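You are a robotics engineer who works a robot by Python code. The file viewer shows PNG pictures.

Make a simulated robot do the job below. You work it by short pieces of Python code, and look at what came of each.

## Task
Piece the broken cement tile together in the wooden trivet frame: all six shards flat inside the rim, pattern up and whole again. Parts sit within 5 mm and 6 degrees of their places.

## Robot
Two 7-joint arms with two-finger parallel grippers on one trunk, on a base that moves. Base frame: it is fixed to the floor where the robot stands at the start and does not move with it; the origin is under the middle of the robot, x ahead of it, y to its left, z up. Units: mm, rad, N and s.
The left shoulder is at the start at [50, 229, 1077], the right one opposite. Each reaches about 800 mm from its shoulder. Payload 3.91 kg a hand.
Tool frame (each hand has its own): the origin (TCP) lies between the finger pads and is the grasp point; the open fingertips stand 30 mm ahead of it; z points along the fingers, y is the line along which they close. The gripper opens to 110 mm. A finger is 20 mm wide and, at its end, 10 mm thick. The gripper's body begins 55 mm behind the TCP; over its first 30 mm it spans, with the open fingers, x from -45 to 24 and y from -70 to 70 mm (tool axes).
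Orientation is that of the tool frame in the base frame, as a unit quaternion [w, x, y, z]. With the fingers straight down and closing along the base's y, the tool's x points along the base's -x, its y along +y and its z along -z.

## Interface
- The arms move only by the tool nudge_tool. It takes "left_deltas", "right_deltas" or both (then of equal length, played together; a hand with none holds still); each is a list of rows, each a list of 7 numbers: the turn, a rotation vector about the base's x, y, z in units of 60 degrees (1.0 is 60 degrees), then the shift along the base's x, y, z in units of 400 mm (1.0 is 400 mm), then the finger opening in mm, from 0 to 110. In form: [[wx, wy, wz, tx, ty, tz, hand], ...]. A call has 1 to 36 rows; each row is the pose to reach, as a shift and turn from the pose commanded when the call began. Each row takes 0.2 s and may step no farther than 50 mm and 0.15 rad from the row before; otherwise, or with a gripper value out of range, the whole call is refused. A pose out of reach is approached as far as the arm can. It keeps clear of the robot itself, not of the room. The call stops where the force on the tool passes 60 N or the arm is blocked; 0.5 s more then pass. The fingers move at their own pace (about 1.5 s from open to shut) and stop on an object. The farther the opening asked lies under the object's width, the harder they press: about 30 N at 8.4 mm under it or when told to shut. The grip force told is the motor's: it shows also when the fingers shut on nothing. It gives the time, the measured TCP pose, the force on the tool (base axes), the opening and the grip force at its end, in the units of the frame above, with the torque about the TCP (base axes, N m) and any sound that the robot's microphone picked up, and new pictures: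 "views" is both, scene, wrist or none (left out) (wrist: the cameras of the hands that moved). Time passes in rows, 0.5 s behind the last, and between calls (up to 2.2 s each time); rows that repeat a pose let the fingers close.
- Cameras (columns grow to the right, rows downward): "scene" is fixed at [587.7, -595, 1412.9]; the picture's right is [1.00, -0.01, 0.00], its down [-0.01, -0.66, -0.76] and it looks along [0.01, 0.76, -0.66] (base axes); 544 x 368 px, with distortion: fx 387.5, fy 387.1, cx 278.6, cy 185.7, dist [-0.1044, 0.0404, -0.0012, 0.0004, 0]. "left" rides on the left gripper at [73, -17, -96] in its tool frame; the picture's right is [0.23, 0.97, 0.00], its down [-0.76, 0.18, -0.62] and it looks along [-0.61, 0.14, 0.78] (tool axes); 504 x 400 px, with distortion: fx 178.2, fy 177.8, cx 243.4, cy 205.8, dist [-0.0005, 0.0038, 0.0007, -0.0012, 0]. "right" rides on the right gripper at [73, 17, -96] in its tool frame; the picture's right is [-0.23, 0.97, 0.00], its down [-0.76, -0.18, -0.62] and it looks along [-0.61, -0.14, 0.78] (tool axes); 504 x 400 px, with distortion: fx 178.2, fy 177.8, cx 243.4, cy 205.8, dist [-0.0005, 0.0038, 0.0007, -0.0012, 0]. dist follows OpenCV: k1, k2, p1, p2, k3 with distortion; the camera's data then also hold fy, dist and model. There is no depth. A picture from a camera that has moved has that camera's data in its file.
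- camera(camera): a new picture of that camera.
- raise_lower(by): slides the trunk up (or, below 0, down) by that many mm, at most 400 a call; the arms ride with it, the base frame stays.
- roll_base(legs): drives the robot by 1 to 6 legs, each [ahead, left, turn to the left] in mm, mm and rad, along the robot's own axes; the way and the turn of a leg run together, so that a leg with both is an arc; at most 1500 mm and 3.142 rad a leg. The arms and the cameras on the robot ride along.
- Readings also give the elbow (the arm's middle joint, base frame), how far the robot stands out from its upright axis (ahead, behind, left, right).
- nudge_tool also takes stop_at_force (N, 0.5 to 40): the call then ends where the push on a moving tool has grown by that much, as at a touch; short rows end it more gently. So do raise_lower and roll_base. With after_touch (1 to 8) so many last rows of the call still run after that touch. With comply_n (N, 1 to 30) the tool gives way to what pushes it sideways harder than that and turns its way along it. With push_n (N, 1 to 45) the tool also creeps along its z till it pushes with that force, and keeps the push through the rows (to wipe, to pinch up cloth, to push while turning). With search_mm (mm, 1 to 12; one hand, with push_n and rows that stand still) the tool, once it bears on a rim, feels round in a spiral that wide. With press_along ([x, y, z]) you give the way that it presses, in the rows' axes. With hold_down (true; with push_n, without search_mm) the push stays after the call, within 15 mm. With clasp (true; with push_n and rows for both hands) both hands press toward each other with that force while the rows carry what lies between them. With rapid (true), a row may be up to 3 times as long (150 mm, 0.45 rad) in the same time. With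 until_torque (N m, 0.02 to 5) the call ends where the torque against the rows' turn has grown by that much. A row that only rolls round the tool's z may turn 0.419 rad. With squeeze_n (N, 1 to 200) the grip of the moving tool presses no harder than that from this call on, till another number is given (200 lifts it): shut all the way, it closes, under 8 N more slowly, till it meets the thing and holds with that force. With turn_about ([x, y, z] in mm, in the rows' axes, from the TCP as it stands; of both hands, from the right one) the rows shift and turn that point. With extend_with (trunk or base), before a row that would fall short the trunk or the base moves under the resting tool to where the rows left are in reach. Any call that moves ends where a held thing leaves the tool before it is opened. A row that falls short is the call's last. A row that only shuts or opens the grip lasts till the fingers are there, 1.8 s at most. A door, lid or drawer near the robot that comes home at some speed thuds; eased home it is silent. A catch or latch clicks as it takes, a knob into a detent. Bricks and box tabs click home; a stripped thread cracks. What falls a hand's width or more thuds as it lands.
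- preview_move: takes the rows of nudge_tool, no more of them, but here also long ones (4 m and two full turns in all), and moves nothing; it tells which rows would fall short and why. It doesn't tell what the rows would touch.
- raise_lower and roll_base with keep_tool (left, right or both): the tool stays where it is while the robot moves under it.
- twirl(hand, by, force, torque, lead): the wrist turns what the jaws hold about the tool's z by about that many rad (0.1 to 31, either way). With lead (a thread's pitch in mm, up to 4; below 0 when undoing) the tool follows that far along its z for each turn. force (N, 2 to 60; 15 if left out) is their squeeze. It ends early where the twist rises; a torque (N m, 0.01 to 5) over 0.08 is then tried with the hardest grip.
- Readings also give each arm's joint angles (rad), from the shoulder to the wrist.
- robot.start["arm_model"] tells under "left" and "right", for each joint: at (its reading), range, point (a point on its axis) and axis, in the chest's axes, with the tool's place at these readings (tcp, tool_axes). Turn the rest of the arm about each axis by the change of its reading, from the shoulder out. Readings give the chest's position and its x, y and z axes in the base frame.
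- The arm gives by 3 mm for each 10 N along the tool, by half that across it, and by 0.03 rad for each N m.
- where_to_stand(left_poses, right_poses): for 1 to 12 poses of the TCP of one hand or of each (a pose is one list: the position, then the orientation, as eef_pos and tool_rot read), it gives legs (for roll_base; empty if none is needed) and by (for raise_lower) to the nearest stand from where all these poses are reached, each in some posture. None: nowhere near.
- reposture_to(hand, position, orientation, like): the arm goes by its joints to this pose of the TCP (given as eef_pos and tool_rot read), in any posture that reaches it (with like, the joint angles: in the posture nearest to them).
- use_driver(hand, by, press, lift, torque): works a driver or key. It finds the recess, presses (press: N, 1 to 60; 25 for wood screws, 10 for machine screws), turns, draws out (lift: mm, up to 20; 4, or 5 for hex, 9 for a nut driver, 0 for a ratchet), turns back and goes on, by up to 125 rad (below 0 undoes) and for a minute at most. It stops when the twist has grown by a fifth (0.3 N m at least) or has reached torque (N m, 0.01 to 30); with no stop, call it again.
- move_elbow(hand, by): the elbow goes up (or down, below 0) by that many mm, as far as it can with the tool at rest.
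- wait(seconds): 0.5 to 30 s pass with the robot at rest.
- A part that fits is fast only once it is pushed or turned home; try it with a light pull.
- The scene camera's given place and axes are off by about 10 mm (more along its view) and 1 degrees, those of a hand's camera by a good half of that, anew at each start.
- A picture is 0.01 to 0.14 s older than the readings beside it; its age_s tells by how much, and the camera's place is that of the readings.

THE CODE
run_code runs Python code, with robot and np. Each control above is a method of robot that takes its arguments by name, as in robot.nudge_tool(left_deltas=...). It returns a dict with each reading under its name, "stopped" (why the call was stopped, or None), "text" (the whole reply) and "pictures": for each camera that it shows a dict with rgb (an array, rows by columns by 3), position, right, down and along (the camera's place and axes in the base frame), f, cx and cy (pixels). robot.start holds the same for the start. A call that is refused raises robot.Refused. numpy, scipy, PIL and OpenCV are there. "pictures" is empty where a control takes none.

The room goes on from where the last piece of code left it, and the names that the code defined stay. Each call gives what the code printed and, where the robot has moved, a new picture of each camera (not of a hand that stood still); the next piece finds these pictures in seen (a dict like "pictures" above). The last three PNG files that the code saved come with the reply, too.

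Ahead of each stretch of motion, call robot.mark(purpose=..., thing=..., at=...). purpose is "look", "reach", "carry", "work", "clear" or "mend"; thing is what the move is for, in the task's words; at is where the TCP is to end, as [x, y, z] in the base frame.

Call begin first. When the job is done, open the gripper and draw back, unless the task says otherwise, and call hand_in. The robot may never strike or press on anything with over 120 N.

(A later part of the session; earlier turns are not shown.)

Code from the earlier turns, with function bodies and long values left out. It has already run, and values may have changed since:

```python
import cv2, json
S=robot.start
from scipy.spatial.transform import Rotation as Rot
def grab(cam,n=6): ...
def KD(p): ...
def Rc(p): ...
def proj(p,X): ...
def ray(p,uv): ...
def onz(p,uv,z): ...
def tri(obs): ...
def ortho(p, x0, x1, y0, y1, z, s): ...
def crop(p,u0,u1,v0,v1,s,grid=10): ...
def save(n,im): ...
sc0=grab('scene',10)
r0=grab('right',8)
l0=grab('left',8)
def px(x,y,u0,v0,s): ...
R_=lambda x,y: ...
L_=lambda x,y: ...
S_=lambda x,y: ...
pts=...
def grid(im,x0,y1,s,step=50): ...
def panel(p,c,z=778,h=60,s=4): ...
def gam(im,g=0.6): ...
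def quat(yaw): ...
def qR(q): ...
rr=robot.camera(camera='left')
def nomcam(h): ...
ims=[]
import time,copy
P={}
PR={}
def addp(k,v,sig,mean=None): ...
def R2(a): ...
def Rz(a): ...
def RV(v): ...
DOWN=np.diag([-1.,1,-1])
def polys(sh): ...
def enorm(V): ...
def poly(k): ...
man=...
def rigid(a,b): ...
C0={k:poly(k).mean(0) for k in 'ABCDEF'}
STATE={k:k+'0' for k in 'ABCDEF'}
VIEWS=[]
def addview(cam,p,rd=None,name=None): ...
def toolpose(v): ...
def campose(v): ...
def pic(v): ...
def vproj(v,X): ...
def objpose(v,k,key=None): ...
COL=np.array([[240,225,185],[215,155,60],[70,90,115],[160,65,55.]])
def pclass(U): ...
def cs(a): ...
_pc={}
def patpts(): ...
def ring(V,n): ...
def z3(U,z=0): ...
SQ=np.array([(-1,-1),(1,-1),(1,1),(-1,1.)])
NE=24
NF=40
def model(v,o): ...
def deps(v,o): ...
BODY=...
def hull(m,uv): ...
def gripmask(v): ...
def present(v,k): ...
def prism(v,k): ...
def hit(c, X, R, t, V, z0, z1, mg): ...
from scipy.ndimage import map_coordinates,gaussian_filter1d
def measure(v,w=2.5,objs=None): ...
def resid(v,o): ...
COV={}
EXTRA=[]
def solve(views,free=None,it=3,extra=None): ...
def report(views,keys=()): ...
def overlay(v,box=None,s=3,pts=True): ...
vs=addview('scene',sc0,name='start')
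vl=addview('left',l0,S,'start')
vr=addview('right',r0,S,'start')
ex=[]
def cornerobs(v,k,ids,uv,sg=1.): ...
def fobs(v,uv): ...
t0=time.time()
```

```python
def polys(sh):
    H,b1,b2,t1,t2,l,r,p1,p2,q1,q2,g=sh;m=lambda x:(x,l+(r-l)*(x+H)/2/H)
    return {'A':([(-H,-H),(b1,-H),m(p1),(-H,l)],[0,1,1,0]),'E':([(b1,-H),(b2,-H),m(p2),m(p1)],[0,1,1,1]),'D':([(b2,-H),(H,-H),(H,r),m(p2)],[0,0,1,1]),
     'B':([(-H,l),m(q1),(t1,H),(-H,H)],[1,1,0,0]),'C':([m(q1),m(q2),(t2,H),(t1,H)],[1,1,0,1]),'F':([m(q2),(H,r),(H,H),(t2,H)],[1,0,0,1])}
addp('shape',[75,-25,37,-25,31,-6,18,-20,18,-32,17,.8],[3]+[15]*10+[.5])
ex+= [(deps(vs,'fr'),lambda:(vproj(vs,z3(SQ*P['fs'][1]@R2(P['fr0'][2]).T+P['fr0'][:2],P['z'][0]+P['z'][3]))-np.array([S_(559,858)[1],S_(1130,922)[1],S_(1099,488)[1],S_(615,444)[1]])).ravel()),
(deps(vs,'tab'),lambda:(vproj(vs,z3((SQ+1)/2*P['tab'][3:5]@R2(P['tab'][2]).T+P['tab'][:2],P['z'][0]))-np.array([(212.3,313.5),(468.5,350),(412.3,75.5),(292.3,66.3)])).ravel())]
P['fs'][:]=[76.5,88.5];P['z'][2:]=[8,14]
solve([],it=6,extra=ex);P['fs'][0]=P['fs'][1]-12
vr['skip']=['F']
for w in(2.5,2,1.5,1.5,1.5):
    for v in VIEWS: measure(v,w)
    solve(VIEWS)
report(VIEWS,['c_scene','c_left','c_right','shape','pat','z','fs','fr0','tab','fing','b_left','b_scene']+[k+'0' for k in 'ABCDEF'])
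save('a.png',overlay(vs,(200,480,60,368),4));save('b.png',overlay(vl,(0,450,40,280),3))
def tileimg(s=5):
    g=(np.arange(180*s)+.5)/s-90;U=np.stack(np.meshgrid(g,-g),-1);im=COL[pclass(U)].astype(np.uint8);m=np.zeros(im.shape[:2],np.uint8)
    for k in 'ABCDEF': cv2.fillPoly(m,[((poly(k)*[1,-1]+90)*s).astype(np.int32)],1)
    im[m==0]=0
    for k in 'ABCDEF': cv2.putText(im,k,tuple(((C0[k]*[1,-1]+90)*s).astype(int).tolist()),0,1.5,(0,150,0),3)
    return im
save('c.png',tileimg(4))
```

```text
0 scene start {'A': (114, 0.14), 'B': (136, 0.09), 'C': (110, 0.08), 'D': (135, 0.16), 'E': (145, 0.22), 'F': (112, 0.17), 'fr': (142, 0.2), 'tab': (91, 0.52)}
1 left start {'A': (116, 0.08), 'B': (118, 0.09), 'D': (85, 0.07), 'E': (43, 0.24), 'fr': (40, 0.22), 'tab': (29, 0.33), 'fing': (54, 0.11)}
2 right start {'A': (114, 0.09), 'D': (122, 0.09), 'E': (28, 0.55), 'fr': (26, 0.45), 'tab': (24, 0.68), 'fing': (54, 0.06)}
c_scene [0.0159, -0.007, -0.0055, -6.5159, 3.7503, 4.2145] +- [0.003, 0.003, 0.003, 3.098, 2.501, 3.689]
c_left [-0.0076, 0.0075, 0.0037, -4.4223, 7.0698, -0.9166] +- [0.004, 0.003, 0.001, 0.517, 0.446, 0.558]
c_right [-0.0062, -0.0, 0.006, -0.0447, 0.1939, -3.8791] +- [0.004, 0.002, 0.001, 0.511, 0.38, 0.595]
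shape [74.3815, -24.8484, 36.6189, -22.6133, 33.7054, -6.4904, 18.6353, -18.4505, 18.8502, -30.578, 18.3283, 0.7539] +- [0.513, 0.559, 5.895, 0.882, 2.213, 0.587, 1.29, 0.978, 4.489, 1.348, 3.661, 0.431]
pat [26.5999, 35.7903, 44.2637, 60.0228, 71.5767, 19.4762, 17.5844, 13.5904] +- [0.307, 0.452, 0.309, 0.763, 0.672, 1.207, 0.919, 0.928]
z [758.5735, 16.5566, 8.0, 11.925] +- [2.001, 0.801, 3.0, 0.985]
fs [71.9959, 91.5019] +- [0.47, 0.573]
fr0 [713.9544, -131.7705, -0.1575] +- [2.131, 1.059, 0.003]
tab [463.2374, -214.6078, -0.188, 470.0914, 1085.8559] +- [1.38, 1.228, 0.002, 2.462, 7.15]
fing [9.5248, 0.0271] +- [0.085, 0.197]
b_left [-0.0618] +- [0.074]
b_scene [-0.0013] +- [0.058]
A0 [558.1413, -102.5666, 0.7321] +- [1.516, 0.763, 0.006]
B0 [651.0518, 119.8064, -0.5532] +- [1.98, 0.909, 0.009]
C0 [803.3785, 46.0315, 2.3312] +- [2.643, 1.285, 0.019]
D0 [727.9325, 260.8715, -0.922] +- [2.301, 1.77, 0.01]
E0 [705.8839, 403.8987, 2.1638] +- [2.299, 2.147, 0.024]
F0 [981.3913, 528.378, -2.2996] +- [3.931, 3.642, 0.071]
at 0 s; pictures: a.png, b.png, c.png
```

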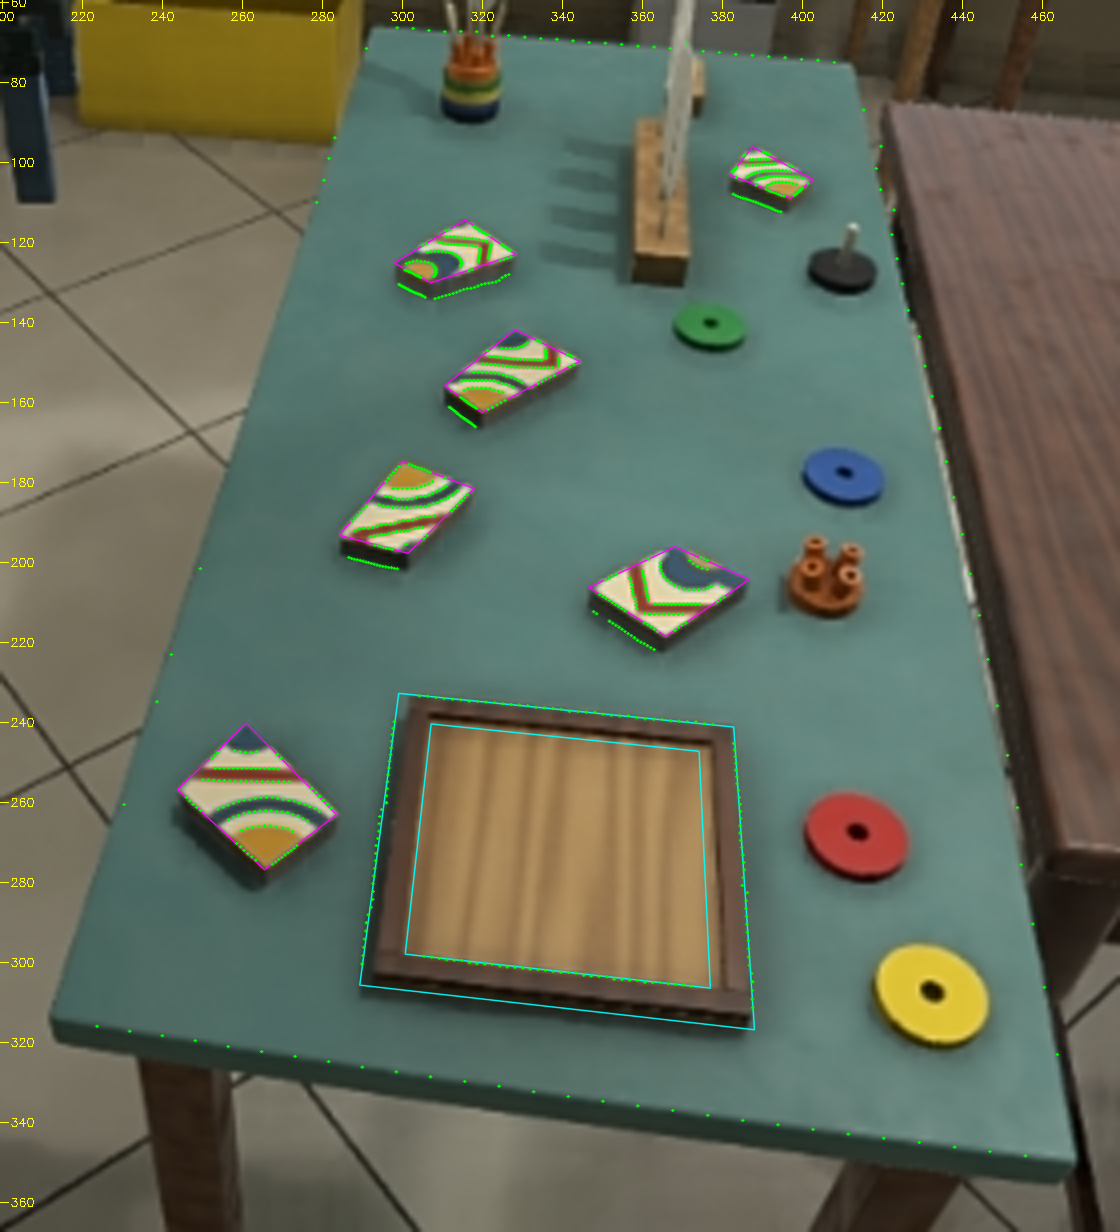

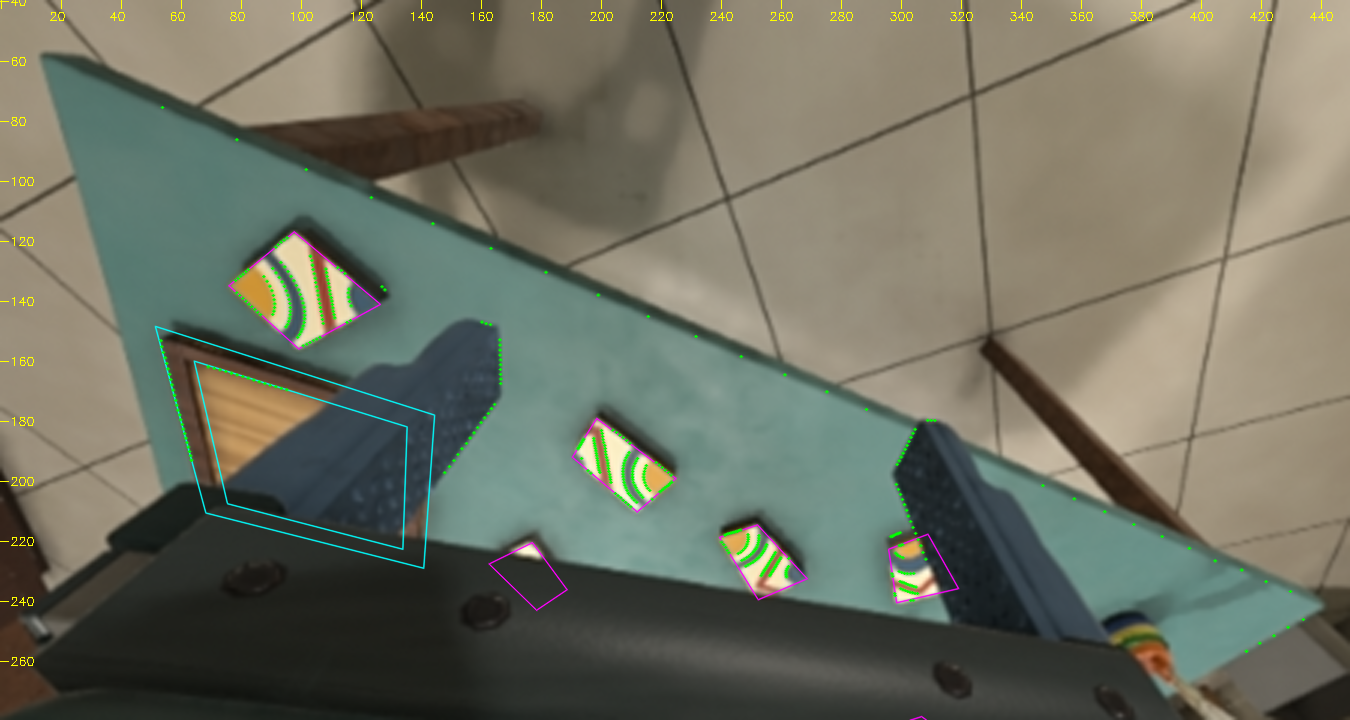

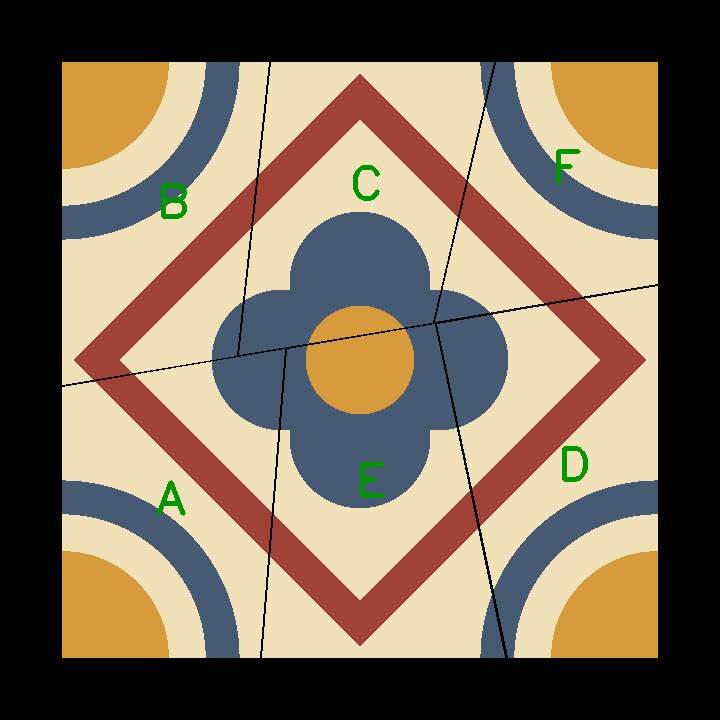

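```python
def measure(v,w=2.5,objs=None):
    gm,bm=gripmask(v);ker=np.ones((7,7),np.uint8);gm=cv2.dilate(gm,ker);bm=cv2.dilate(bm,ker);Hh,Ww=gm.shape;cp=campose(v)[1];z=P['z']
    for o in objs or v.get('objs') or list('ABCDEF')+['fr','tab','fing']:
        v['obs'].pop(o,None)
        if o in v.get('skip',[]) or (o=='fing' and v['cam']=='scene') or (o in 'ABCDEF' and not present(v,o)): continue
        X,N=model(v,o);uv=vproj(v,X)
        if o=='fing':
            R,t=toolpose(v);T=np.array(([[1,0,0]]*10+[[0,0,1]]*14+[[0,1,0]]*3)*2)@R.T
        else: T=np.cross(N,[0,0,1])
        tu=(vproj(v,X+.1*T)-uv)*10;st=np.linalg.norm(tu,axis=1)+1e-9;tu/=st[:,None];nu=np.c_[tu[:,1],-tu[:,0]];sn=((vproj(v,X+.1*N)-uv)*10*nu).sum(1);nu*=np.sign(sn)[:,None];sn=abs(sn)+1e-9
        ok=(uv[:,0]>6)&(uv[:,0]<Ww-7)&(uv[:,1]>6)&(uv[:,1]<Hh-7)&(((X-cp)@campose(v)[0][2])>20)
        if v['cam']!='scene' and o not in('tab','fing'): ok&=sn>.28
        iu=np.clip(uv,0,[Ww-1,Hh-1]).round().astype(int);ok&=(bm if o=='fing' else gm)[iu[:,1],iu[:,0]]==0
        face=((cp-X)*N).sum(1)>0;vz=abs(((vproj(v,X+[0,0,1.])-uv)*nu).sum(1))
        D,sig,bias,sp=rules(v,o,ok,face,vz,sn,st)
        for k in 'ABCDEF':
            if k!=o and present(v,k):
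                R,t=objpose(v,k);ok&=~hit(cp,X,R,t,poly(k)-C0[k],-z[1],0,np.minimum(3/np.minimum(sn,st),8))
        idx=np.where(ok)[0]
        if len(idx)<5: continue
        s=np.arange(-w-1.5,w+1.51,.25);pr=0
        for dt in(-.7,0,.7):
            q=uv[idx,None]+nu[idx,None]*s[None,:,None]+dt*tu[idx,None]
            pr=pr+cv2.remap(v['img'],q[...,0].astype(np.float32),q[...,1].astype(np.float32),cv2.INTER_CUBIC)/3
        Dn=D[idx]/np.linalg.norm(D[idx],axis=1,keepdims=True)
        g=gaussian_filter1d((pr*Dn[:,None]).sum(2),2.2,axis=1,order=1,mode='nearest')*4
        j=g[:,6:-6].argmax(1)+6;r=np.arange(len(j));g0,g1,g2=g[r,j-1],g[r,j],g[r,j+1]
        good=(g1>g0)&(g1>g2)&(g1>5);off=s[j]+.25*.5*(g0-g2)/np.minimum(g0-2*g1+g2,-1e-6)
        idx=idx[good];off=off[good]
        sg=.25*sig[idx]/np.sqrt(np.minimum(1,st[idx]*sp/3))*np.sqrt(1+(12/g1[good])**2)*np.sqrt(1+(.45/sn[idx])**2*(o!='fing'))
        if len(idx)>=5: v['obs'][o]=dict(i=idx,m=uv[idx]+nu[idx]*off[:,None],n=nu[idx],s=sg,b=bias[idx])
def rules(v,o,ok,face,vz,sn,st):
    z=P['z'];D=np.ones((len(ok),3));sig=np.ones(len(ok));bias=np.zeros(len(ok));sp=2.7
    if o in 'ABCDEF':
        U,N2,K=patpts();V=poly(o);n=enorm(V);a=len(U);ins=((n*V).sum(1)-U@n.T).min(1);sm=np.minimum(sn,st)
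        ok[:a]&=ins>np.minimum(2.5/sm[:a],5);D[:a]=COL[K[:,0]]-COL[K[:,1]];T2=N2@R2(np.pi/2)
        for s in(-2.5,0,2.5): ok[:a]&=(pclass(U+1.5*N2+s*T2)==K[:,0])&(pclass(U-1.5*N2+s*T2)==K[:,1])
        E,M=ring(V,NE);b=a+len(E);c0=pclass(E-M);ok[a:b]&=c0<2;T2=M@R2(np.pi/2);m=np.minimum(2.2/sm[a:b],3)[:,None]
        for s in(-1,0,1):
            for dd in(.2,1.2): ok[a:b]&=pclass(E-M*m*dd+s*m*T2)==c0
        dc=np.linalg.norm(E[:,None]-V,axis=2).min(1)>m[:,0]*1.2;ok[a:b]&=dc;D[a:b]=np.where((c0==1)[:,None],[1,.3,0],[1,1,1]);bias[:b]=1
        ok[b:]&=dc&face[b:]&(vz[b:]*z[1]>4);sig[b:]=4
        if v['state'][o][1] in 'ph': ok[b:]=False;ok[a:b]&=(c0==0)|face[b:]
    if o=='fr':
        a=4*NF;sp=4;hh=z[3]-z[2];ok&=np.tile((np.arange(NF)>1)&(np.arange(NF)<NF-2),16)
        D[:a]=np.where(face[:a,None],[-1,-1,-1],[1,1,.5]);ok[:a]&=~face[:a]|(vz[:a]*hh>2.8);sig[:a]=np.where(face[:a],2,1)
        D[a:2*a]=np.where(face[a:2*a,None],[-1,-1,-1],[0,1,1]);ok[a:2*a]&=~face[a:2*a]|(vz[a:2*a]*z[3]>3);sig[a:2*a]=np.where(face[a:2*a],2,1.3)
        ok[2*a:3*a]&=face[2*a:3*a];sig[2*a:3*a]=1.5;ok[3*a:]&=face[3*a:];sig[3*a:]=6
    if o=='tab': sig[:]=4;sp=20;ok&=np.tile((np.arange(30)>0)&(np.arange(30)<29),4)
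    if o=='fing': sp=1.5;sig[:]=1.3
    return D,sig,bias,sp
addp('fs',[76.5,88.5],2);P['z'][2:]=[8,14]
solve([],free=['fr0'],it=6,extra=ex[-2:-1])
for w in(2,1.5,1.5,1.5):
    for v in VIEWS: measure(v,w)
    solve(VIEWS)
report(VIEWS,['c_scene','c_left','c_right','shape','pat','z','fs','fr0','tab']+[k+'0' for k in 'ABCDEF'])
save('a.png',overlay(vs,(230,400,190,330),6))
ps=pic(vs);prr=pic(vr);zt=P['z'][0]
Q=lambda x,y:px(x,y,290,10,7)
print('stand bottom',onz(ps,[Q(476,843),Q(568,851)],zt))
print('hole1',tri([(ps,Q(527,765)),(prr,R_(1085,455)[1])]))
for h in(25,30,35): print(h,onz(ps,[Q(481,793),Q(577,797),Q(485,556),Q(527,765),Q(522,578)],zt+h).round(0).tolist())
for h in(130,150,170,190): print(h,onz(ps,[Q(578,270),Q(572,420)],zt+h).round(0).tolist())
print('peg',onz(ps,[Q(845,818)],zt+8),onz(ps,[Q(863,745)],zt+45),'shuttle',onz(ps,[Q(192,540)],zt),'orange',onz(ps,[(406,207)],zt+5))
```

```text
0 scene start {'A': (124, 0.09), 'B': (145, 0.1), 'C': (128, 0.06), 'D': (130, 0.12), 'E': (152, 0.17), 'F': (118, 0.18), 'fr': (257, 0.18), 'tab': (89, 0.26)}
1 left start {'A': (126, 0.07), 'B': (125, 0.08), 'D': (89, 0.07), 'E': (11, 0.13), 'fr': (80, 0.23), 'tab': (30, 0.19), 'fing': (54, 0.11)}
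2 right start {'A': (124, 0.06), 'D': (69, 0.05), 'E': (22, 0.06), 'fr': (69, 0.17), 'tab': (17, 0.19), 'fing': (54, 0.07)}
c_scene [0.0098, -0.0059, -0.0116, -3.9652, -0.6189, -0.0416] +- [0.002, 0.003, 0.003, 3.129, 2.48, 3.141]
c_left [-0.0053, 0.0051, 0.0035, -4.2362, 6.6282, -0.7777] +- [0.004, 0.003, 0.001, 0.515, 0.448, 0.557]
c_right [-0.0044, 0.0001, 0.006, 0.1474, 0.2623, -3.7283] +- [0.004, 0.002, 0.001, 0.516, 0.378, 0.597]
shape [74.6939, -25.133, 36.8364, -22.8095, 33.5652, -6.434, 18.1694, -18.918, 19.2563, -30.6768, 18.7831, 0.6633] +- [0.505, 0.532, 2.061, 0.79, 1.899, 0.559, 1.408, 0.783, 2.255, 1.154, 2.072, 0.431]
pat [26.6962, 35.8841, 44.4048, 60.3246, 71.9663, 19.516, 17.7769, 13.8247] +- [0.298, 0.446, 0.298, 0.752, 0.652, 1.2, 0.918, 0.912]
z [757.8546, 15.8291, 10.1189, 15.2337] +- [2.07, 0.915, 1.023, 0.974]
fs [75.6434, 87.5656] +- [0.397, 0.433]
fr0 [716.7291, -132.4871, -0.1625] +- [2.098, 1.052, 0.003]
tab [462.9578, -215.9336, -0.1902, 469.997, 1094.788] +- [1.489, 1.328, 0.003, 2.442, 8.195]
A0 [559.421, -102.2346, 0.7304] +- [1.518, 0.759, 0.005]
B0 [652.977, 120.2621, -0.5545] +- [1.973, 0.909, 0.009]
C0 [804.8728, 45.127, 2.3239] +- [2.598, 1.287, 0.018]
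D0 [730.3064, 262.8534, -0.9219] +- [2.307, 1.768, 0.01]
E0 [708.3962, 406.891, 2.1587] +- [2.34, 2.131, 0.024]
F0 [985.9308, 530.6695, -2.3167] +- [3.917, 3.637, 0.067]
stand bottom [[844.48 394.45 757.85]
 [883.81 387.37 757.85]]
hole1 (array([866.97, 414.78, 786.54]), [array([-0. , -0.5]), array([-0.9, -0.3])])
25 [[844.0, 396.0, 783.0], [885.0, 392.0, 783.0], [885.0, 612.0, 783.0], [868.0, 418.0, 783.0], [899.0, 589.0, 783.0]]
30 [[842.0, 388.0, 788.0], [883.0, 384.0, 788.0], [883.0, 603.0, 788.0], [866.0, 410.0, 788.0], [897.0, 580.0, 788.0]]
35 [[840.0, 380.0, 793.0], [880.0, 376.0, 793.0], [880.0, 593.0, 793.0], [864.0, 402.0, 793.0], [894.0, 571.0, 793.0]]
130 [[938.0, 715.0, 888.0], [898.0, 541.0, 888.0]]
150 [[925.0, 665.0, 908.0], [886.0, 497.0, 908.0]]
170 [[911.0, 615.0, 928.0], [874.0, 454.0, 928.0]]
190 [[898.0, 565.0, 948.0], [863.0, 411.0, 948.0]]
peg [[1009.25  399.35  765.85]] [[1009.41  399.88  802.85]] shuttle [[748.08 680.39 757.85]] orange [[901.24  52.11 762.85]]
at 0 s; pictures: a.png
```

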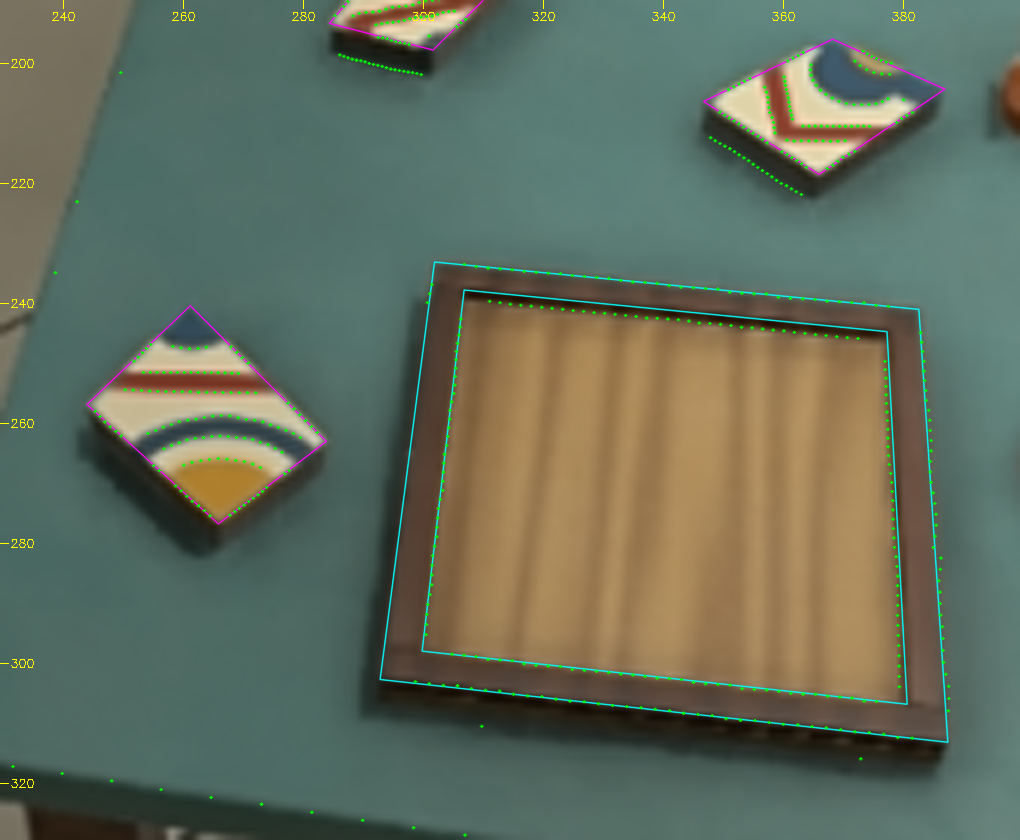

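```python
from scipy.optimize import least_squares
AM=S['arm_model']
def fk(q,h='left'):
    m=AM[h];R=np.eye(3);t=np.zeros(3);J=[]
    for i in range(7):
        p=np.array(m['point'][i]);a=np.array(m['axis'][i]);a=a/np.linalg.norm(a);J.append(R@p+t);Ri=RV(a*(q[i]-m['at'][i]));t=t+R@(p-Ri@p);R=R@Ri
    return R@np.array(m['tool_axes']).T,R@np.array(m['tcp'])+t,np.array(J)
def TR(yaw): return Rz(np.radians(yaw))@DOWN
def ik(st,pos,yaw,q0,h='left'):
    Rb=Rz(np.radians(st[2]));tb=np.array([st[0],st[1],1076.5+st[3]]);pl=Rb.T@(np.array(pos)-tb);Rl=Rb.T@TR(yaw);rg=np.array(AM[h]['range'])
    def f(q):
        R,t,J=fk(q,h);return np.r_[t-pl,200*Rot.from_matrix(R@Rl.T).as_rotvec(),1.*(q-q0)[:6]]
    r=least_squares(f,np.clip(q0,rg[:,0]+.01,rg[:,1]-.01),bounds=(rg[:,0],rg[:,1]));return r.x,np.linalg.norm(r.fun[:6]),fk(r.x,h)[2]@Rb.T+tb
def tb2(a,b): return P['tab'][:2]+R2(P['tab'][2])@[a,b]
def simpath(st,q,wps):
    R,t,_=fk(q);Rb=Rz(np.radians(st[2]));cur=np.r_[Rb@t+[st[0],st[1],1076.5+st[3]],np.degrees(np.arctan2(-(Rb@R)[1,0],-(Rb@R)[0,0]))]
    for n,w in wps:
        for s in np.linspace(0,1,7)[1:]:
            x=cur+(np.array(w)-cur)*s;q,e,J=ik(st,x[:3],x[3],q)
        cur=np.array(w,float);print(n,q,round(e,1),'elbow',J[3].round())
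    return q
st1=[*tb2(-265,500),-36,140];st2=[*tb2(-280,200),-36,140];print(st1,st2)
q=simpath(st1,np.array(AM['left']['at']),[('Fup',[986,531,1020,52]),('F',[986,531,796,52]),('Fup',[986,531,1020,52]),('carry',[830,200,1000,-30])])
q=simpath(st2,q,[('Fp',[680,-75,806,-95]),('D',[730,263,796,-137]),('Dp',[750,-88,806,-3]),('E',[708,407,796,-52]),('Ep',[755,-135,806,-95]),('A',[559,-102,796,-133]),('Ap',[745,-185,806,-95]),('B',[653,120,796,-125]),('Bp',[672,-175,806,-12]),('C',[805,45,796,34]),('Cp',[677,-125,806,-19])])
```

```text
[np.float64(297.2615105328081), np.float64(325.1483818300959), -36, 140] [np.float64(225.81694897617425), np.float64(33.39390521665919), -36, 140]
Fup [ 1.29  1.33 -1.23  1.26  1.49 -1.62  1.45] 0.0 elbow [ 719.  669. 1198.]
F [ 0.91  1.09 -1.35  0.91  1.57 -1.1   1.32] 0.0 elbow [ 733.  621. 1122.]
Fup [ 1.28  1.33 -1.22  1.26  1.48 -1.62  1.45] 0.0 elbow [ 719.  669. 1197.]
carry [ 1.33  0.72 -1.31  1.59  1.39 -1.67  0.94] 0.0 elbow [ 778.  495. 1163.]
Fp [ 1.    0.7  -1.5   1.65  1.1  -1.31 -0.03] 0.0 elbow [ 680.  213. 1081.]
D [ 0.77  1.55 -1.57  1.81  1.32 -0.8  -1.4 ] 0.0 elbow [ 597.  429. 1198.]
Dp [ 1.07  0.63 -1.5   1.37  1.21 -1.27  1.35] 0.0 elbow [ 685.  190. 1091.]
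E [ 0.77  1.76 -1.8   1.66  1.69 -0.54 -0.46] 0.0 elbow [ 557.  456. 1241.]
Ep [ 1.14  0.48 -1.57  1.18  1.28 -1.25 -0.28] 0.0 elbow [ 683.  139. 1097.]
A [ 1.08  0.52 -1.77  1.83  1.02 -1.28 -0.26] 0.0 elbow [ 678.  157. 1081.]
Ap [ 1.14  0.31 -1.55  1.    1.28 -1.26 -0.3 ] 0.0 elbow [ 667.   89. 1092.]
B [ 0.95  1.27 -1.73  2.06  0.99 -1.03 -0.58] 0.0 elbow [ 643.  372. 1150.]
Bp [ 1.12  0.38 -1.6   1.33  1.2  -1.29  1.43] 0.0 elbow [ 672.  112. 1087.]
C [ 1.04  0.95 -1.53  1.43  1.3  -1.14  1.75] 0.0 elbow [ 679.  285. 1117.]
Cp [ 1.1   0.54 -1.61  1.5   1.18 -1.27  1.33] 0.0 elbow [ 684.  160. 1091.]
at 0 s; pictures: none, as the robot has not moved
```

```python
robot.mark(purpose='reach',thing='corner shard behind the feather stand',at=[986,531,796])
rd=robot.raise_lower(by=140);print(rd['text'])
v=addview('left',grab('left'),rd,'raised')
for w in(2.5,1.5):
    measure(v,w);solve([v],free=['v%d'%v['id']])
report([v],['v%d'%v['id']])
sc1=grab('scene');save('a.png',gam(crop(sc1,0,280,0,368,3,20)))
```

```text
clock: 2.2
left_eef_pos: [452.3, 165.3, 1177.1]
left_tool_rot: [0.0, 0.0, 1.0, 0.001]
left_contact_force: [0.0, 0.2, -0.5]
left_wrist_torque: [-0.01, 0.02, 0.01]
left_finger_gap: 109.9
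left_grasp_force: 0.1
left_joint angles: [1.621, 0.627, -1.15, 1.691, 1.674, -2.011, 1.098]
left_elbow: [309.6, 396.2, 1239.2]
right_eef_pos: [388.0, -152.5, 1140.3]
right_tool_rot: [0.0, 0.001, 1.0, -0.001]
right_contact_force: [-0.9, 0.2, 0.0]
right_wrist_torque: [0.0, 0.01, 0.01]
right_finger_gap: 110.1
right_grasp_force: 0.0
right_joint angles: [1.473, 0.679, -1.061, 1.995, -1.45, 2.011, -1.819]
right_elbow: [301.5, -407.4, 1200.7]
trunk travel left (down, up): [-437.0, 66.0]
robot x, y, heading: [3.9, 2.4, 0.002]
stands out: [498.0, 295.0, 467.0, 479.0]
chest position: [1.3, -0.1, 1216.4]
chest axes: [[1.0, 0.0, -0.0002], [0.0, 1.0, 0.0], [0.0002, 0.0, 1.0]]
3 left raised {'A': (124, 0.07), 'B': (117, 0.08), 'C': (26, 0.2), 'D': (26, 0.04), 'E': (9, 0.08), 'fr': (73, 0.18), 'tab': (28, 0.17), 'fing': (53, 0.11)}
v3 [-0.0016, -0.0007, -0.0, 0.2021, -0.6231, 0.0956] +- [0.001, 0.001, 0.001, 0.451, 0.436, 0.467]
at 2 s; pictures: scene, right, left, a.png
```

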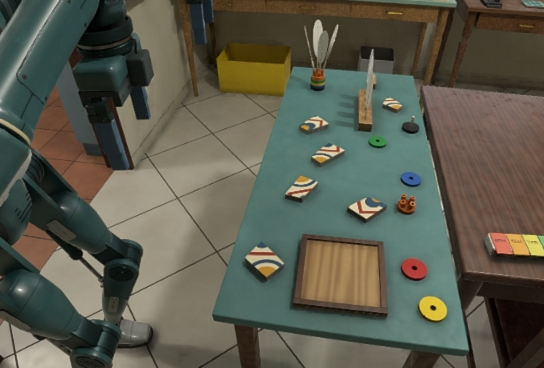

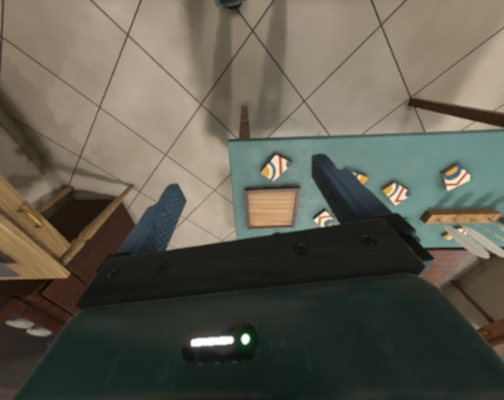

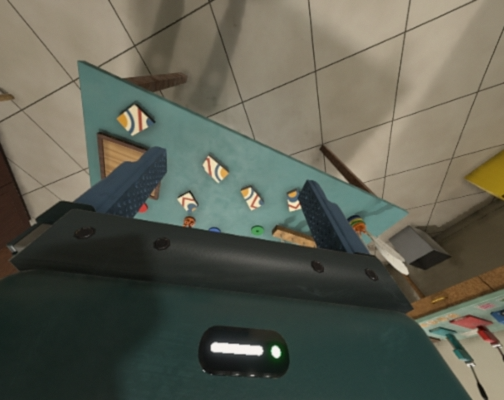

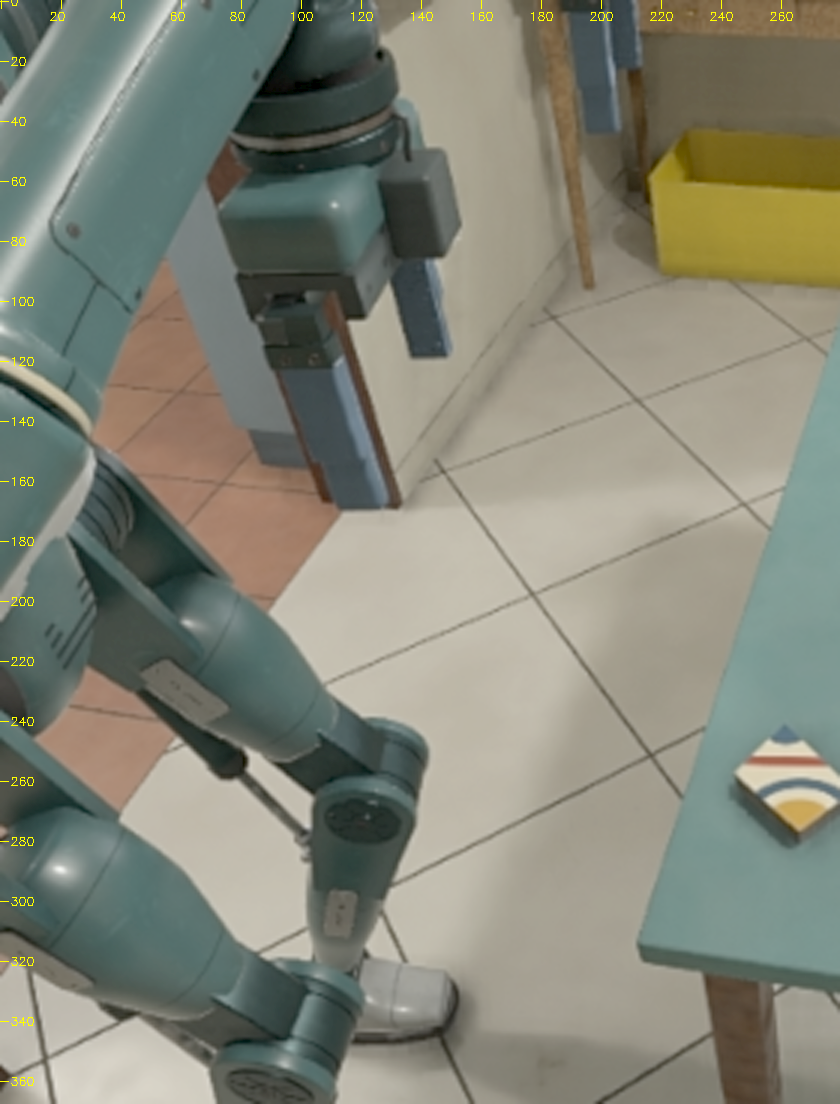

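```python
def arc(rd,st):
    x,y,h=rd['robot x, y, heading'];d=R2(-h)@(np.array(st[:2])-[x,y]);th=np.radians(st[2])-h
    V=np.eye(2) if abs(th)<1e-4 else np.array([[np.sin(th),np.cos(th)-1],[1-np.cos(th),np.sin(th)]])/th
    return [*map(float,np.linalg.solve(V,d)),float(th)]
st1=[*tb2(-255,505),-34]
leg=arc(rd,st1);print(st1,leg)
rd=robot.roll_base(legs=[leg]);print(rd['text'])
v=addview('left',grab('left'),rd,'stand1')
save('a.png',overlay(v,pts=False))
```

```text
[np.float64(308.02643567176904), np.float64(328.16771731204676), -34] [198.91796542598115, 406.2294621536183, -0.5954119456780721]
clock: 6.4
left_eef_pos: [770.6, 205.3, 1178.5]
left_tool_rot: [0.0, 0.296, 0.955, -0.001]
left_contact_force: [-0.3, -0.7, -0.7]
left_wrist_torque: [0.02, -0.03, 0.03]
left_finger_gap: 109.9
left_grasp_force: 0.0
left_joint angles: [1.623, 0.627, -1.15, 1.691, 1.674, -2.011, 1.098]
left_elbow: [786.9, 474.7, 1238.0]
right_eef_pos: [538.5, -19.6, 1142.0]
right_tool_rot: [0.0, 0.296, 0.955, 0.0]
right_contact_force: [0.3, -0.7, 0.3]
right_wrist_torque: [0.01, -0.02, -0.02]
right_finger_gap: 110.1
right_grasp_force: 0.0
right_joint angles: [1.475, 0.677, -1.061, 1.993, -1.45, 2.011, -1.819]
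right_elbow: [321.5, -184.1, 1203.1]
trunk travel left (down, up): [-436.0, 67.0]
robot x, y, heading: [300.5, 328.1, -0.604]
stands out: [498.0, 295.0, 467.0, 480.0]
chest position: [305.4, 325.6, 1216.1]
chest axes: [[0.8243, -0.5662, 0.0002], [0.5662, 0.8243, 0.0003], [-0.0004, -0.0001, 1.0]]
at 6 s; pictures: scene, right, left, a.png
```

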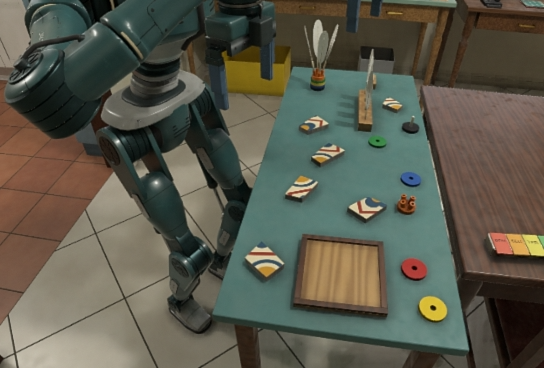

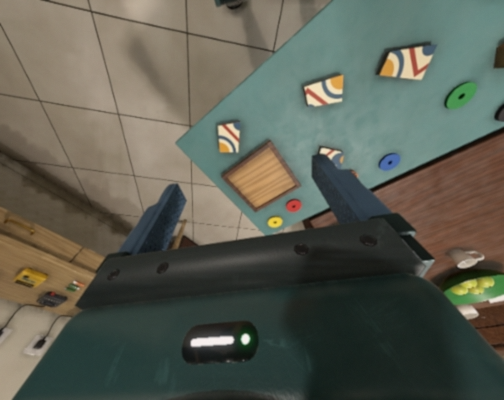

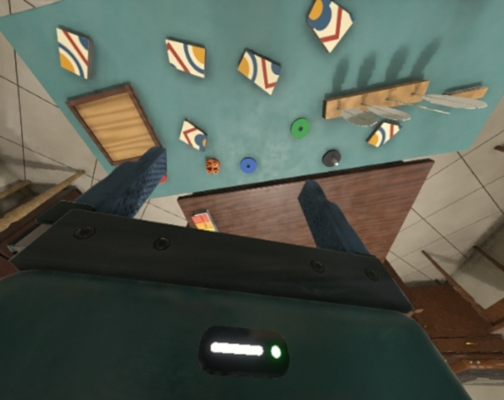

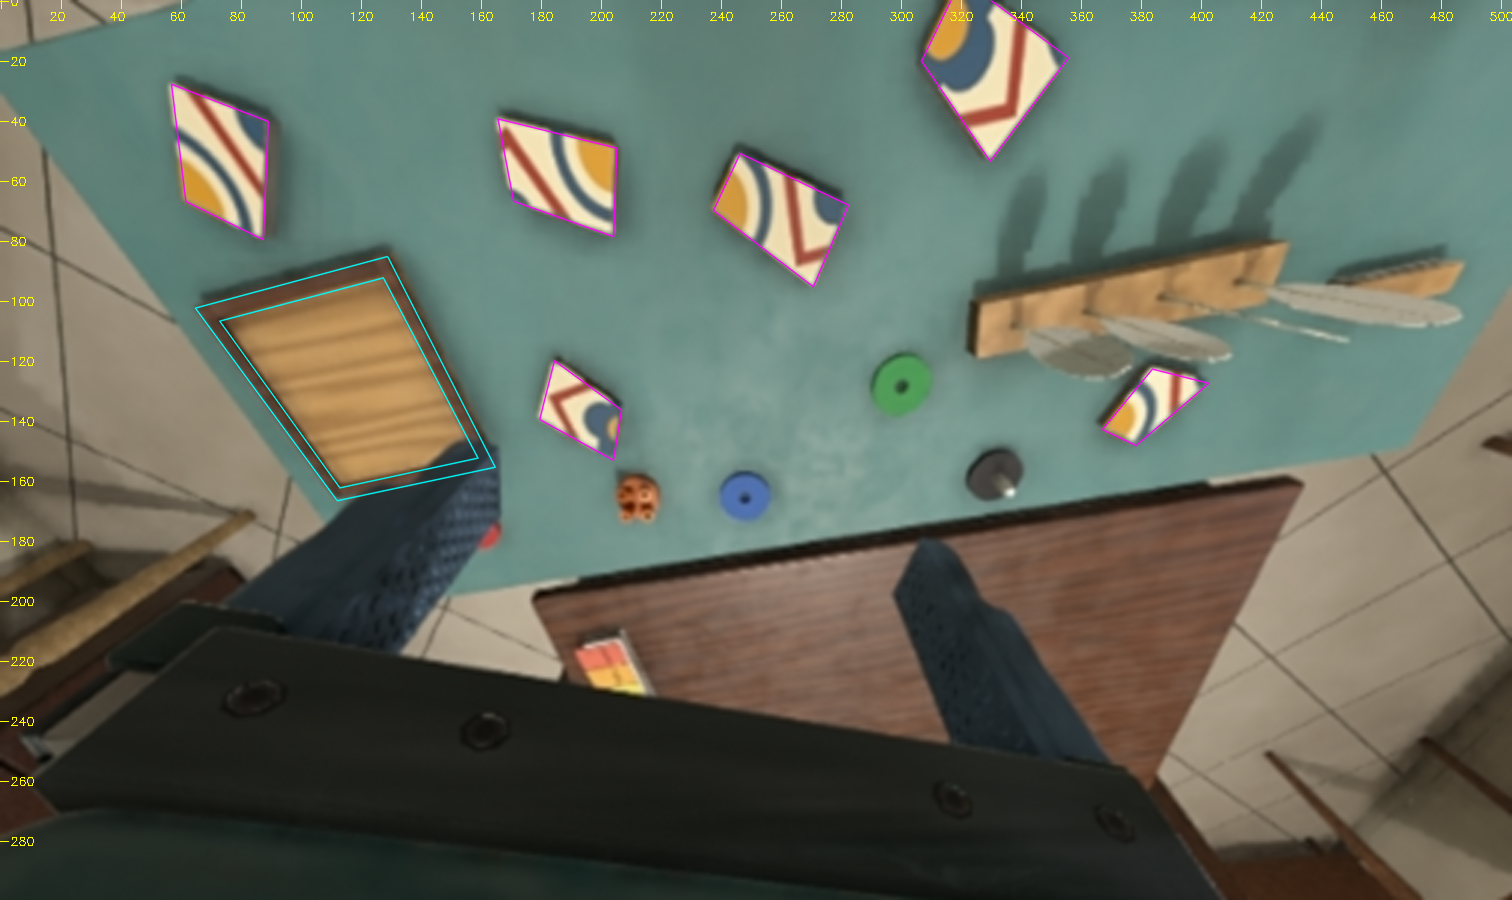

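```python
v2=addview('right',grab('right'),rd,'stand1')
for u in (v,v2):
    for w in(3,2): measure(u,w);solve([u],free=['v%d'%u['id']])
def refit(n=2,w=1.5,views=None):
    for _ in range(n):
        for u in views or VIEWS: measure(u,w)
        solve(VIEWS,it=2)
refit(3)
ALL=['c_scene','c_left','shape','pat','z','fs','fr0','fing','b_left']
report(VIEWS,ALL+[k+'0' for k in 'ABCDEF']+['v%d'%v['id']])
pl=pic(v);ps=pic(vs)
print(tri([(pl,px(1462,317,0,0,3)),(ps,Q(578,270))]))
print(onz(pl,[px(x,y,0,0,3) for x,y in((1130,372),(1231,356),(1350,341),(1462,317))],946))
def grasp(k,ax,key=None):
    # grasp centre and yaw in the shard's own frame (origin C0)
    V=poly(k)-C0[k];n=enorm(V);i,j=(1,3) if ax=='u' else (2,0);d=n[i]-n[j];d/=np.linalg.norm(d)
    W=np.roll(V,-1,0);cr=V[:,0]*W[:,1]-V[:,1]*W[:,0];c=((V+W)*cr[:,None]).sum(0)/3/cr.sum()
    e=n[i]+n[j];e/=np.linalg.norm(e) # toward the narrow end
    a=n[i]@(V[i]-c)/(n[i]@d);b=n[j]@(V[j]-c)/(n[j]@d)
    return c+d*(a+b)/2,np.degrees(np.arctan2(d[1],d[0]))-90,a-b,e
for k in 'ABCDEF':
    for ax in 'uv': 
        g=grasp(k,ax);print(k,ax,g[0],round(g[1]+np.degrees(P[k+'0'][2]),1),round(g[2],1),g[3])
```

```text
0 scene start {'A': (124, 0.09), 'B': (146, 0.1), 'C': (127, 0.09), 'D': (129, 0.15), 'E': (126, 0.19), 'F': (116, 0.18), 'fr': (262, 0.19), 'tab': (91, 0.19)}
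1 left start {'A': (127, 0.06), 'B': (126, 0.09), 'D': (90, 0.07), 'E': (11, 0.11), 'fr': (79, 0.17), 'tab': (30, 0.32), 'fing': (54, 0.11)}
2 right start {'A': (124, 0.08), 'D': (70, 0.08), 'E': (22, 0.28), 'fr': (70, 0.21), 'tab': (16, 0.25), 'fing': (54, 0.08)}
3 left raised {'A': (124, 0.05), 'B': (119, 0.09), 'C': (25, 0.11), 'D': (27, 0.06), 'E': (9, 0.13), 'fr': (72, 0.16), 'tab': (28, 0.16), 'fing': (53, 0.11)}
4 left stand1 {'A': (129, 0.08), 'B': (126, 0.07), 'C': (107, 0.08), 'D': (129, 0.07), 'E': (104, 0.05), 'F': (96, 0.09), 'fr': (169, 0.15), 'tab': (23, 0.75), 'fing': (49, 0.1)}
5 right stand1 {'A': (124, 0.09), 'B': (126, 0.07), 'C': (11, 0.11), 'D': (130, 0.08), 'fr': (153, 0.14), 'tab': (22, 0.75), 'fing': (54, 0.08)}
c_scene [0.0082, -0.008, -0.0103, -6.8526, 1.354, -2.9934] +- [0.001, 0.002, 0.001, 1.739, 1.31, 1.681]
c_left [-0.0055, 0.0047, 0.0033, -4.2409, 6.5655, -0.9592] +- [0.002, 0.001, 0.001, 0.33, 0.222, 0.463]
shape [74.2332, -24.8137, 36.5747, -22.9481, 32.8281, -6.6905, 18.5744, -18.8711, 19.1468, -30.4514, 19.2319, 0.6471] +- [0.238, 0.311, 0.616, 0.394, 1.103, 0.244, 0.352, 0.464, 0.851, 0.577, 1.037, 0.287]
pat [26.534, 35.5596, 44.2102, 59.8876, 71.4846, 19.5102, 17.705, 13.5814] +- [0.16, 0.278, 0.154, 0.334, 0.307, 0.498, 0.373, 0.29]
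z [758.6731, 15.6734, 9.9992, 15.1111] +- [1.247, 0.752, 0.811, 0.778]
fs [75.4806, 87.2066] +- [0.182, 0.206]
fr0 [715.2462, -131.4907, -0.1618] +- [0.731, 0.639, 0.002]
fing [9.4993, 0.077] +- [0.06, 0.192]
b_left [-0.102] +- [0.049]
A0 [558.5262, -101.909, 0.7299] +- [0.614, 0.511, 0.004]
B0 [651.8922, 120.9119, -0.553] +- [0.691, 0.469, 0.004]
C0 [802.9178, 45.69, 2.3151] +- [0.867, 0.63, 0.011]
D0 [729.3058, 262.6514, -0.921] +- [0.772, 0.72, 0.003]
E0 [708.0593, 407.2767, 2.1584] +- [0.825, 0.872, 0.006]
F0 [984.3543, 531.2918, -2.3003] +- [1.323, 1.428, 0.017]
v4 [0.0005, -0.0007, -0.0005, 0.1678, 0.3419, 0.1135] +- [0.001, 0.001, 0.001, 0.523, 0.479, 0.454]
(array([900.57, 581.  , 942.21]), [array([ 0., -0.]), array([ 0., -0.])])
[[864.11 416.82 946.  ]
 [875.39 468.55 946.  ]
 [890.48 526.99 946.  ]
 [898.42 577.07 946.  ]]
A u [2.41 0.91] -50.4 51.8 [-0.04 -1.  ]
A v [ 3.15 -0.14] 46.7 71.5 [-1.   -0.08]
B u [-0.01  0.86] -124.6 47.0 [-0.05 -1.  ]
B v [-0.21  0.24] -26.9 76.3 [1.   0.08]
C u [1.96 0.05] 33.8 50.9 [-0.15 -0.99]
C v [ 1.74 -0.03] 137.5 67.8 [1.   0.08]
D u [1.22 2.47] -136.9 46.9 [ 0.1  -0.99]
D v [ 1.79 -0.33] -48.0 88.3 [-1.   -0.08]
E u [ 4.19 -3.43] 37.4 50.1 [-0.06  1.  ]
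E v [ 4.35 -0.36] 128.5 80.1 [-1.   -0.08]
F u [ 2.43 -1.7 ] -227.7 47.4 [0.1  0.99]
F v [1.25 0.21] -127.0 59.3 [1.   0.08]
at 6 s; pictures: none, as the robot has not moved
```

```python
R,t=toolpose(v);pl=pic(v)
def ontool(v,uv,ax,val):
    R,t=toolpose(v);p=pic(v);d=ray(p,uv)@R;c=(p['position']-t)@R;return c+d*((val-c[ax])/d[:,ax])[:,None]
print(ontool(v,[(72,209),(376,256),(3,261),(412,311)],0,24));print(ontool(v,[(0,285),(440,325),(490,399)],0,32))
print(tri([(pic(vs),(162,36)),(dict(pic(vs),position=np.array([380,150,2000.]),right=np.array([1,0,0.]),down=np.array([0,-1,0.]),along=np.array([0,0,-1.])),(278.6,185.7))])[0])
d=ray(pic(vs),[(152,36),(170,36),(229,50)]);c=pic(vs)['position'];print(c+d*((150-c[1])/d[:,1])[:,None]-[452,164,1038])
from scipy.interpolate import BSpline
def yawof(R): return np.degrees(np.arctan2(-R[1,0],-R[0,0]))
def rows_for(R0,t0,y0,g0,wps,gap,step=40,turn=7.6,nmin=3,Rend=None,gspan=(0,1)):
    # wps: control points [x,y,z,yaw]; the corners are rounded
    W=np.array([[*t0,y0]]+[list(w) for w in wps],float);k=min(2,len(W)-1);n=len(W)
    kn=np.r_[[0]*k,np.linspace(0,1,n-k+1),[1]*k];u=np.linspace(0,1,600);X=BSpline(kn,W,k)(u);d=np.diff(X,axis=0)
    L=np.r_[0,np.cumsum(np.maximum(np.linalg.norm(d[:,:3],axis=1)/step,abs(d[:,3])/turn)+1e-9)]
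    N=nmin
    while True:
        i=np.arange(N);sp=np.minimum(1,np.minimum((i+.7)/3,(N-1-i+.5)/4))
        if sp.sum()>=L[-1]:break
        N+=1
    s=np.cumsum(sp)/sp.sum();rows=[];e0=Rot.from_matrix(TR(y0).T@R0).as_rotvec();e1=np.zeros(3) if Rend is None else Rot.from_matrix(TR(W[-1,3]).T@Rend).as_rotvec();path=[]
    for a in s:
        x=np.array([np.interp(a*L[-1],L,X[:,j]) for j in range(4)]);R=TR(x[3])@RV(e0*(1-a)+e1*a);path.append(x)
        b=np.clip((a-gspan[0])/(gspan[1]-gspan[0]),0,1)
        rows.append([*(Rot.from_matrix(R@R0.T).as_rotvec()/np.radians(60)),*((x[:3]-t0)/400),g0+(gap-g0)*b])
    return np.array(rows).tolist(),np.array(path)
G={'gap':110.,'yaw':-34.}
def curpose():
    v=[u for u in VIEWS if u['cam']=='left'][-1]
    if v['rd']['clock']==rd['clock']: R,t=toolpose(v)
    else: R,t=qR(rd['left_tool_rot']),np.array(rd['left_eef_pos'])
    y=yawof(R);return R,t,y+360*round((G['yaw']-y)/360)
def plan(wps,gap=None,**kw):
    R,t,y=curpose();return rows_for(R,t,y,G['gap'],wps,G['gap'] if gap is None else gap,**kw)
def brief(r): print('t',r['clock'],'stop',r['stopped'],{k[5:]:np.array(r[k]).tolist() for k in r if k.startswith('left_')},[l for l in r['text'].split('\n') if 'sound' in l.lower() or 'heard' in l.lower()])
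def run(rows,yaw=None,**kw):
    global rd
    rd=robot.nudge_tool(left_deltas=rows,**kw);G['gap']=rows[-1][6]
    if yaw is not None:G['yaw']=yaw
    brief(rd);return rd
def go(wps,gap=None,**kw):
    rows,path=plan(wps,gap,**kw);print(len(rows),'rows');return run(rows,wps[-1][3])
def gpose(k,ax,yaw,depth=7.5,shift=7):
    c,a,wd,e=grasp(k,ax);q=P[STATE[k]];y=a+np.degrees(q[2]);y+=180*round((yaw-y)/180)
    return np.array([*(q[:2]+R2(q[2])@(c+shift*e)),P['z'][0]+P['z'][1]-depth+30,y])
up=lambda p,h:np.array(p)+[0,0,h,0]
gF=gpose('F','v',53);print(gF)
wp=[[960,400,1130,35],up(gF,260),up(gF,170),up(gF,110)]
rows,path=plan(wp,84);print(path.round())
print(robot.preview_move(left_deltas=plan(wp+[gF],84)[0])['text'])
```

```text
[[ 24.   -52.49 -56.11]
 [ 24.    51.83 -55.07]
 [ 24.   -53.29 -74.01]
 [ 24.    51.01 -74.47]]
[[ 32.   -42.32 -82.12]
 [ 32.    45.43 -80.96]
 [ 32.    43.65 -92.36]]
[ 376.55  149.03 1144.34]
[[-98.86 -14.   106.28]
 [-63.92 -14.   105.16]
 [ 47.76 -14.    74.19]]
[979.47 524.63 796.85  53.03]
[[ 776.  210. 1177.  -33.]
 [ 787.  221. 1174.  -29.]
 [ 804.  239. 1169.  -22.]
 [ 824.  260. 1164.  -15.]
 [ 843.  281. 1158.   -8.]
 [ 862.  302. 1152.   -1.]
 [ 881.  324. 1146.    6.]
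 [ 899.  346. 1139.   14.]
 [ 917.  370. 1132.   21.]
 [ 935.  394. 1124.   28.]
 [ 952.  420. 1113.   35.]
 [ 967.  451. 1100.   42.]
 [ 973.  482. 1080.   47.]
 [ 977.  509. 1054.   51.]
 [ 979.  524. 1020.   53.]
 [ 979.  525.  982.   53.]
 [ 979.  525.  949.   53.]
 [ 979.  525.  926.   53.]
 [ 979.  525.  912.   53.]
 [ 979.  525.  907.   53.]]
every row is in reach
at 6 s; pictures: scene
```

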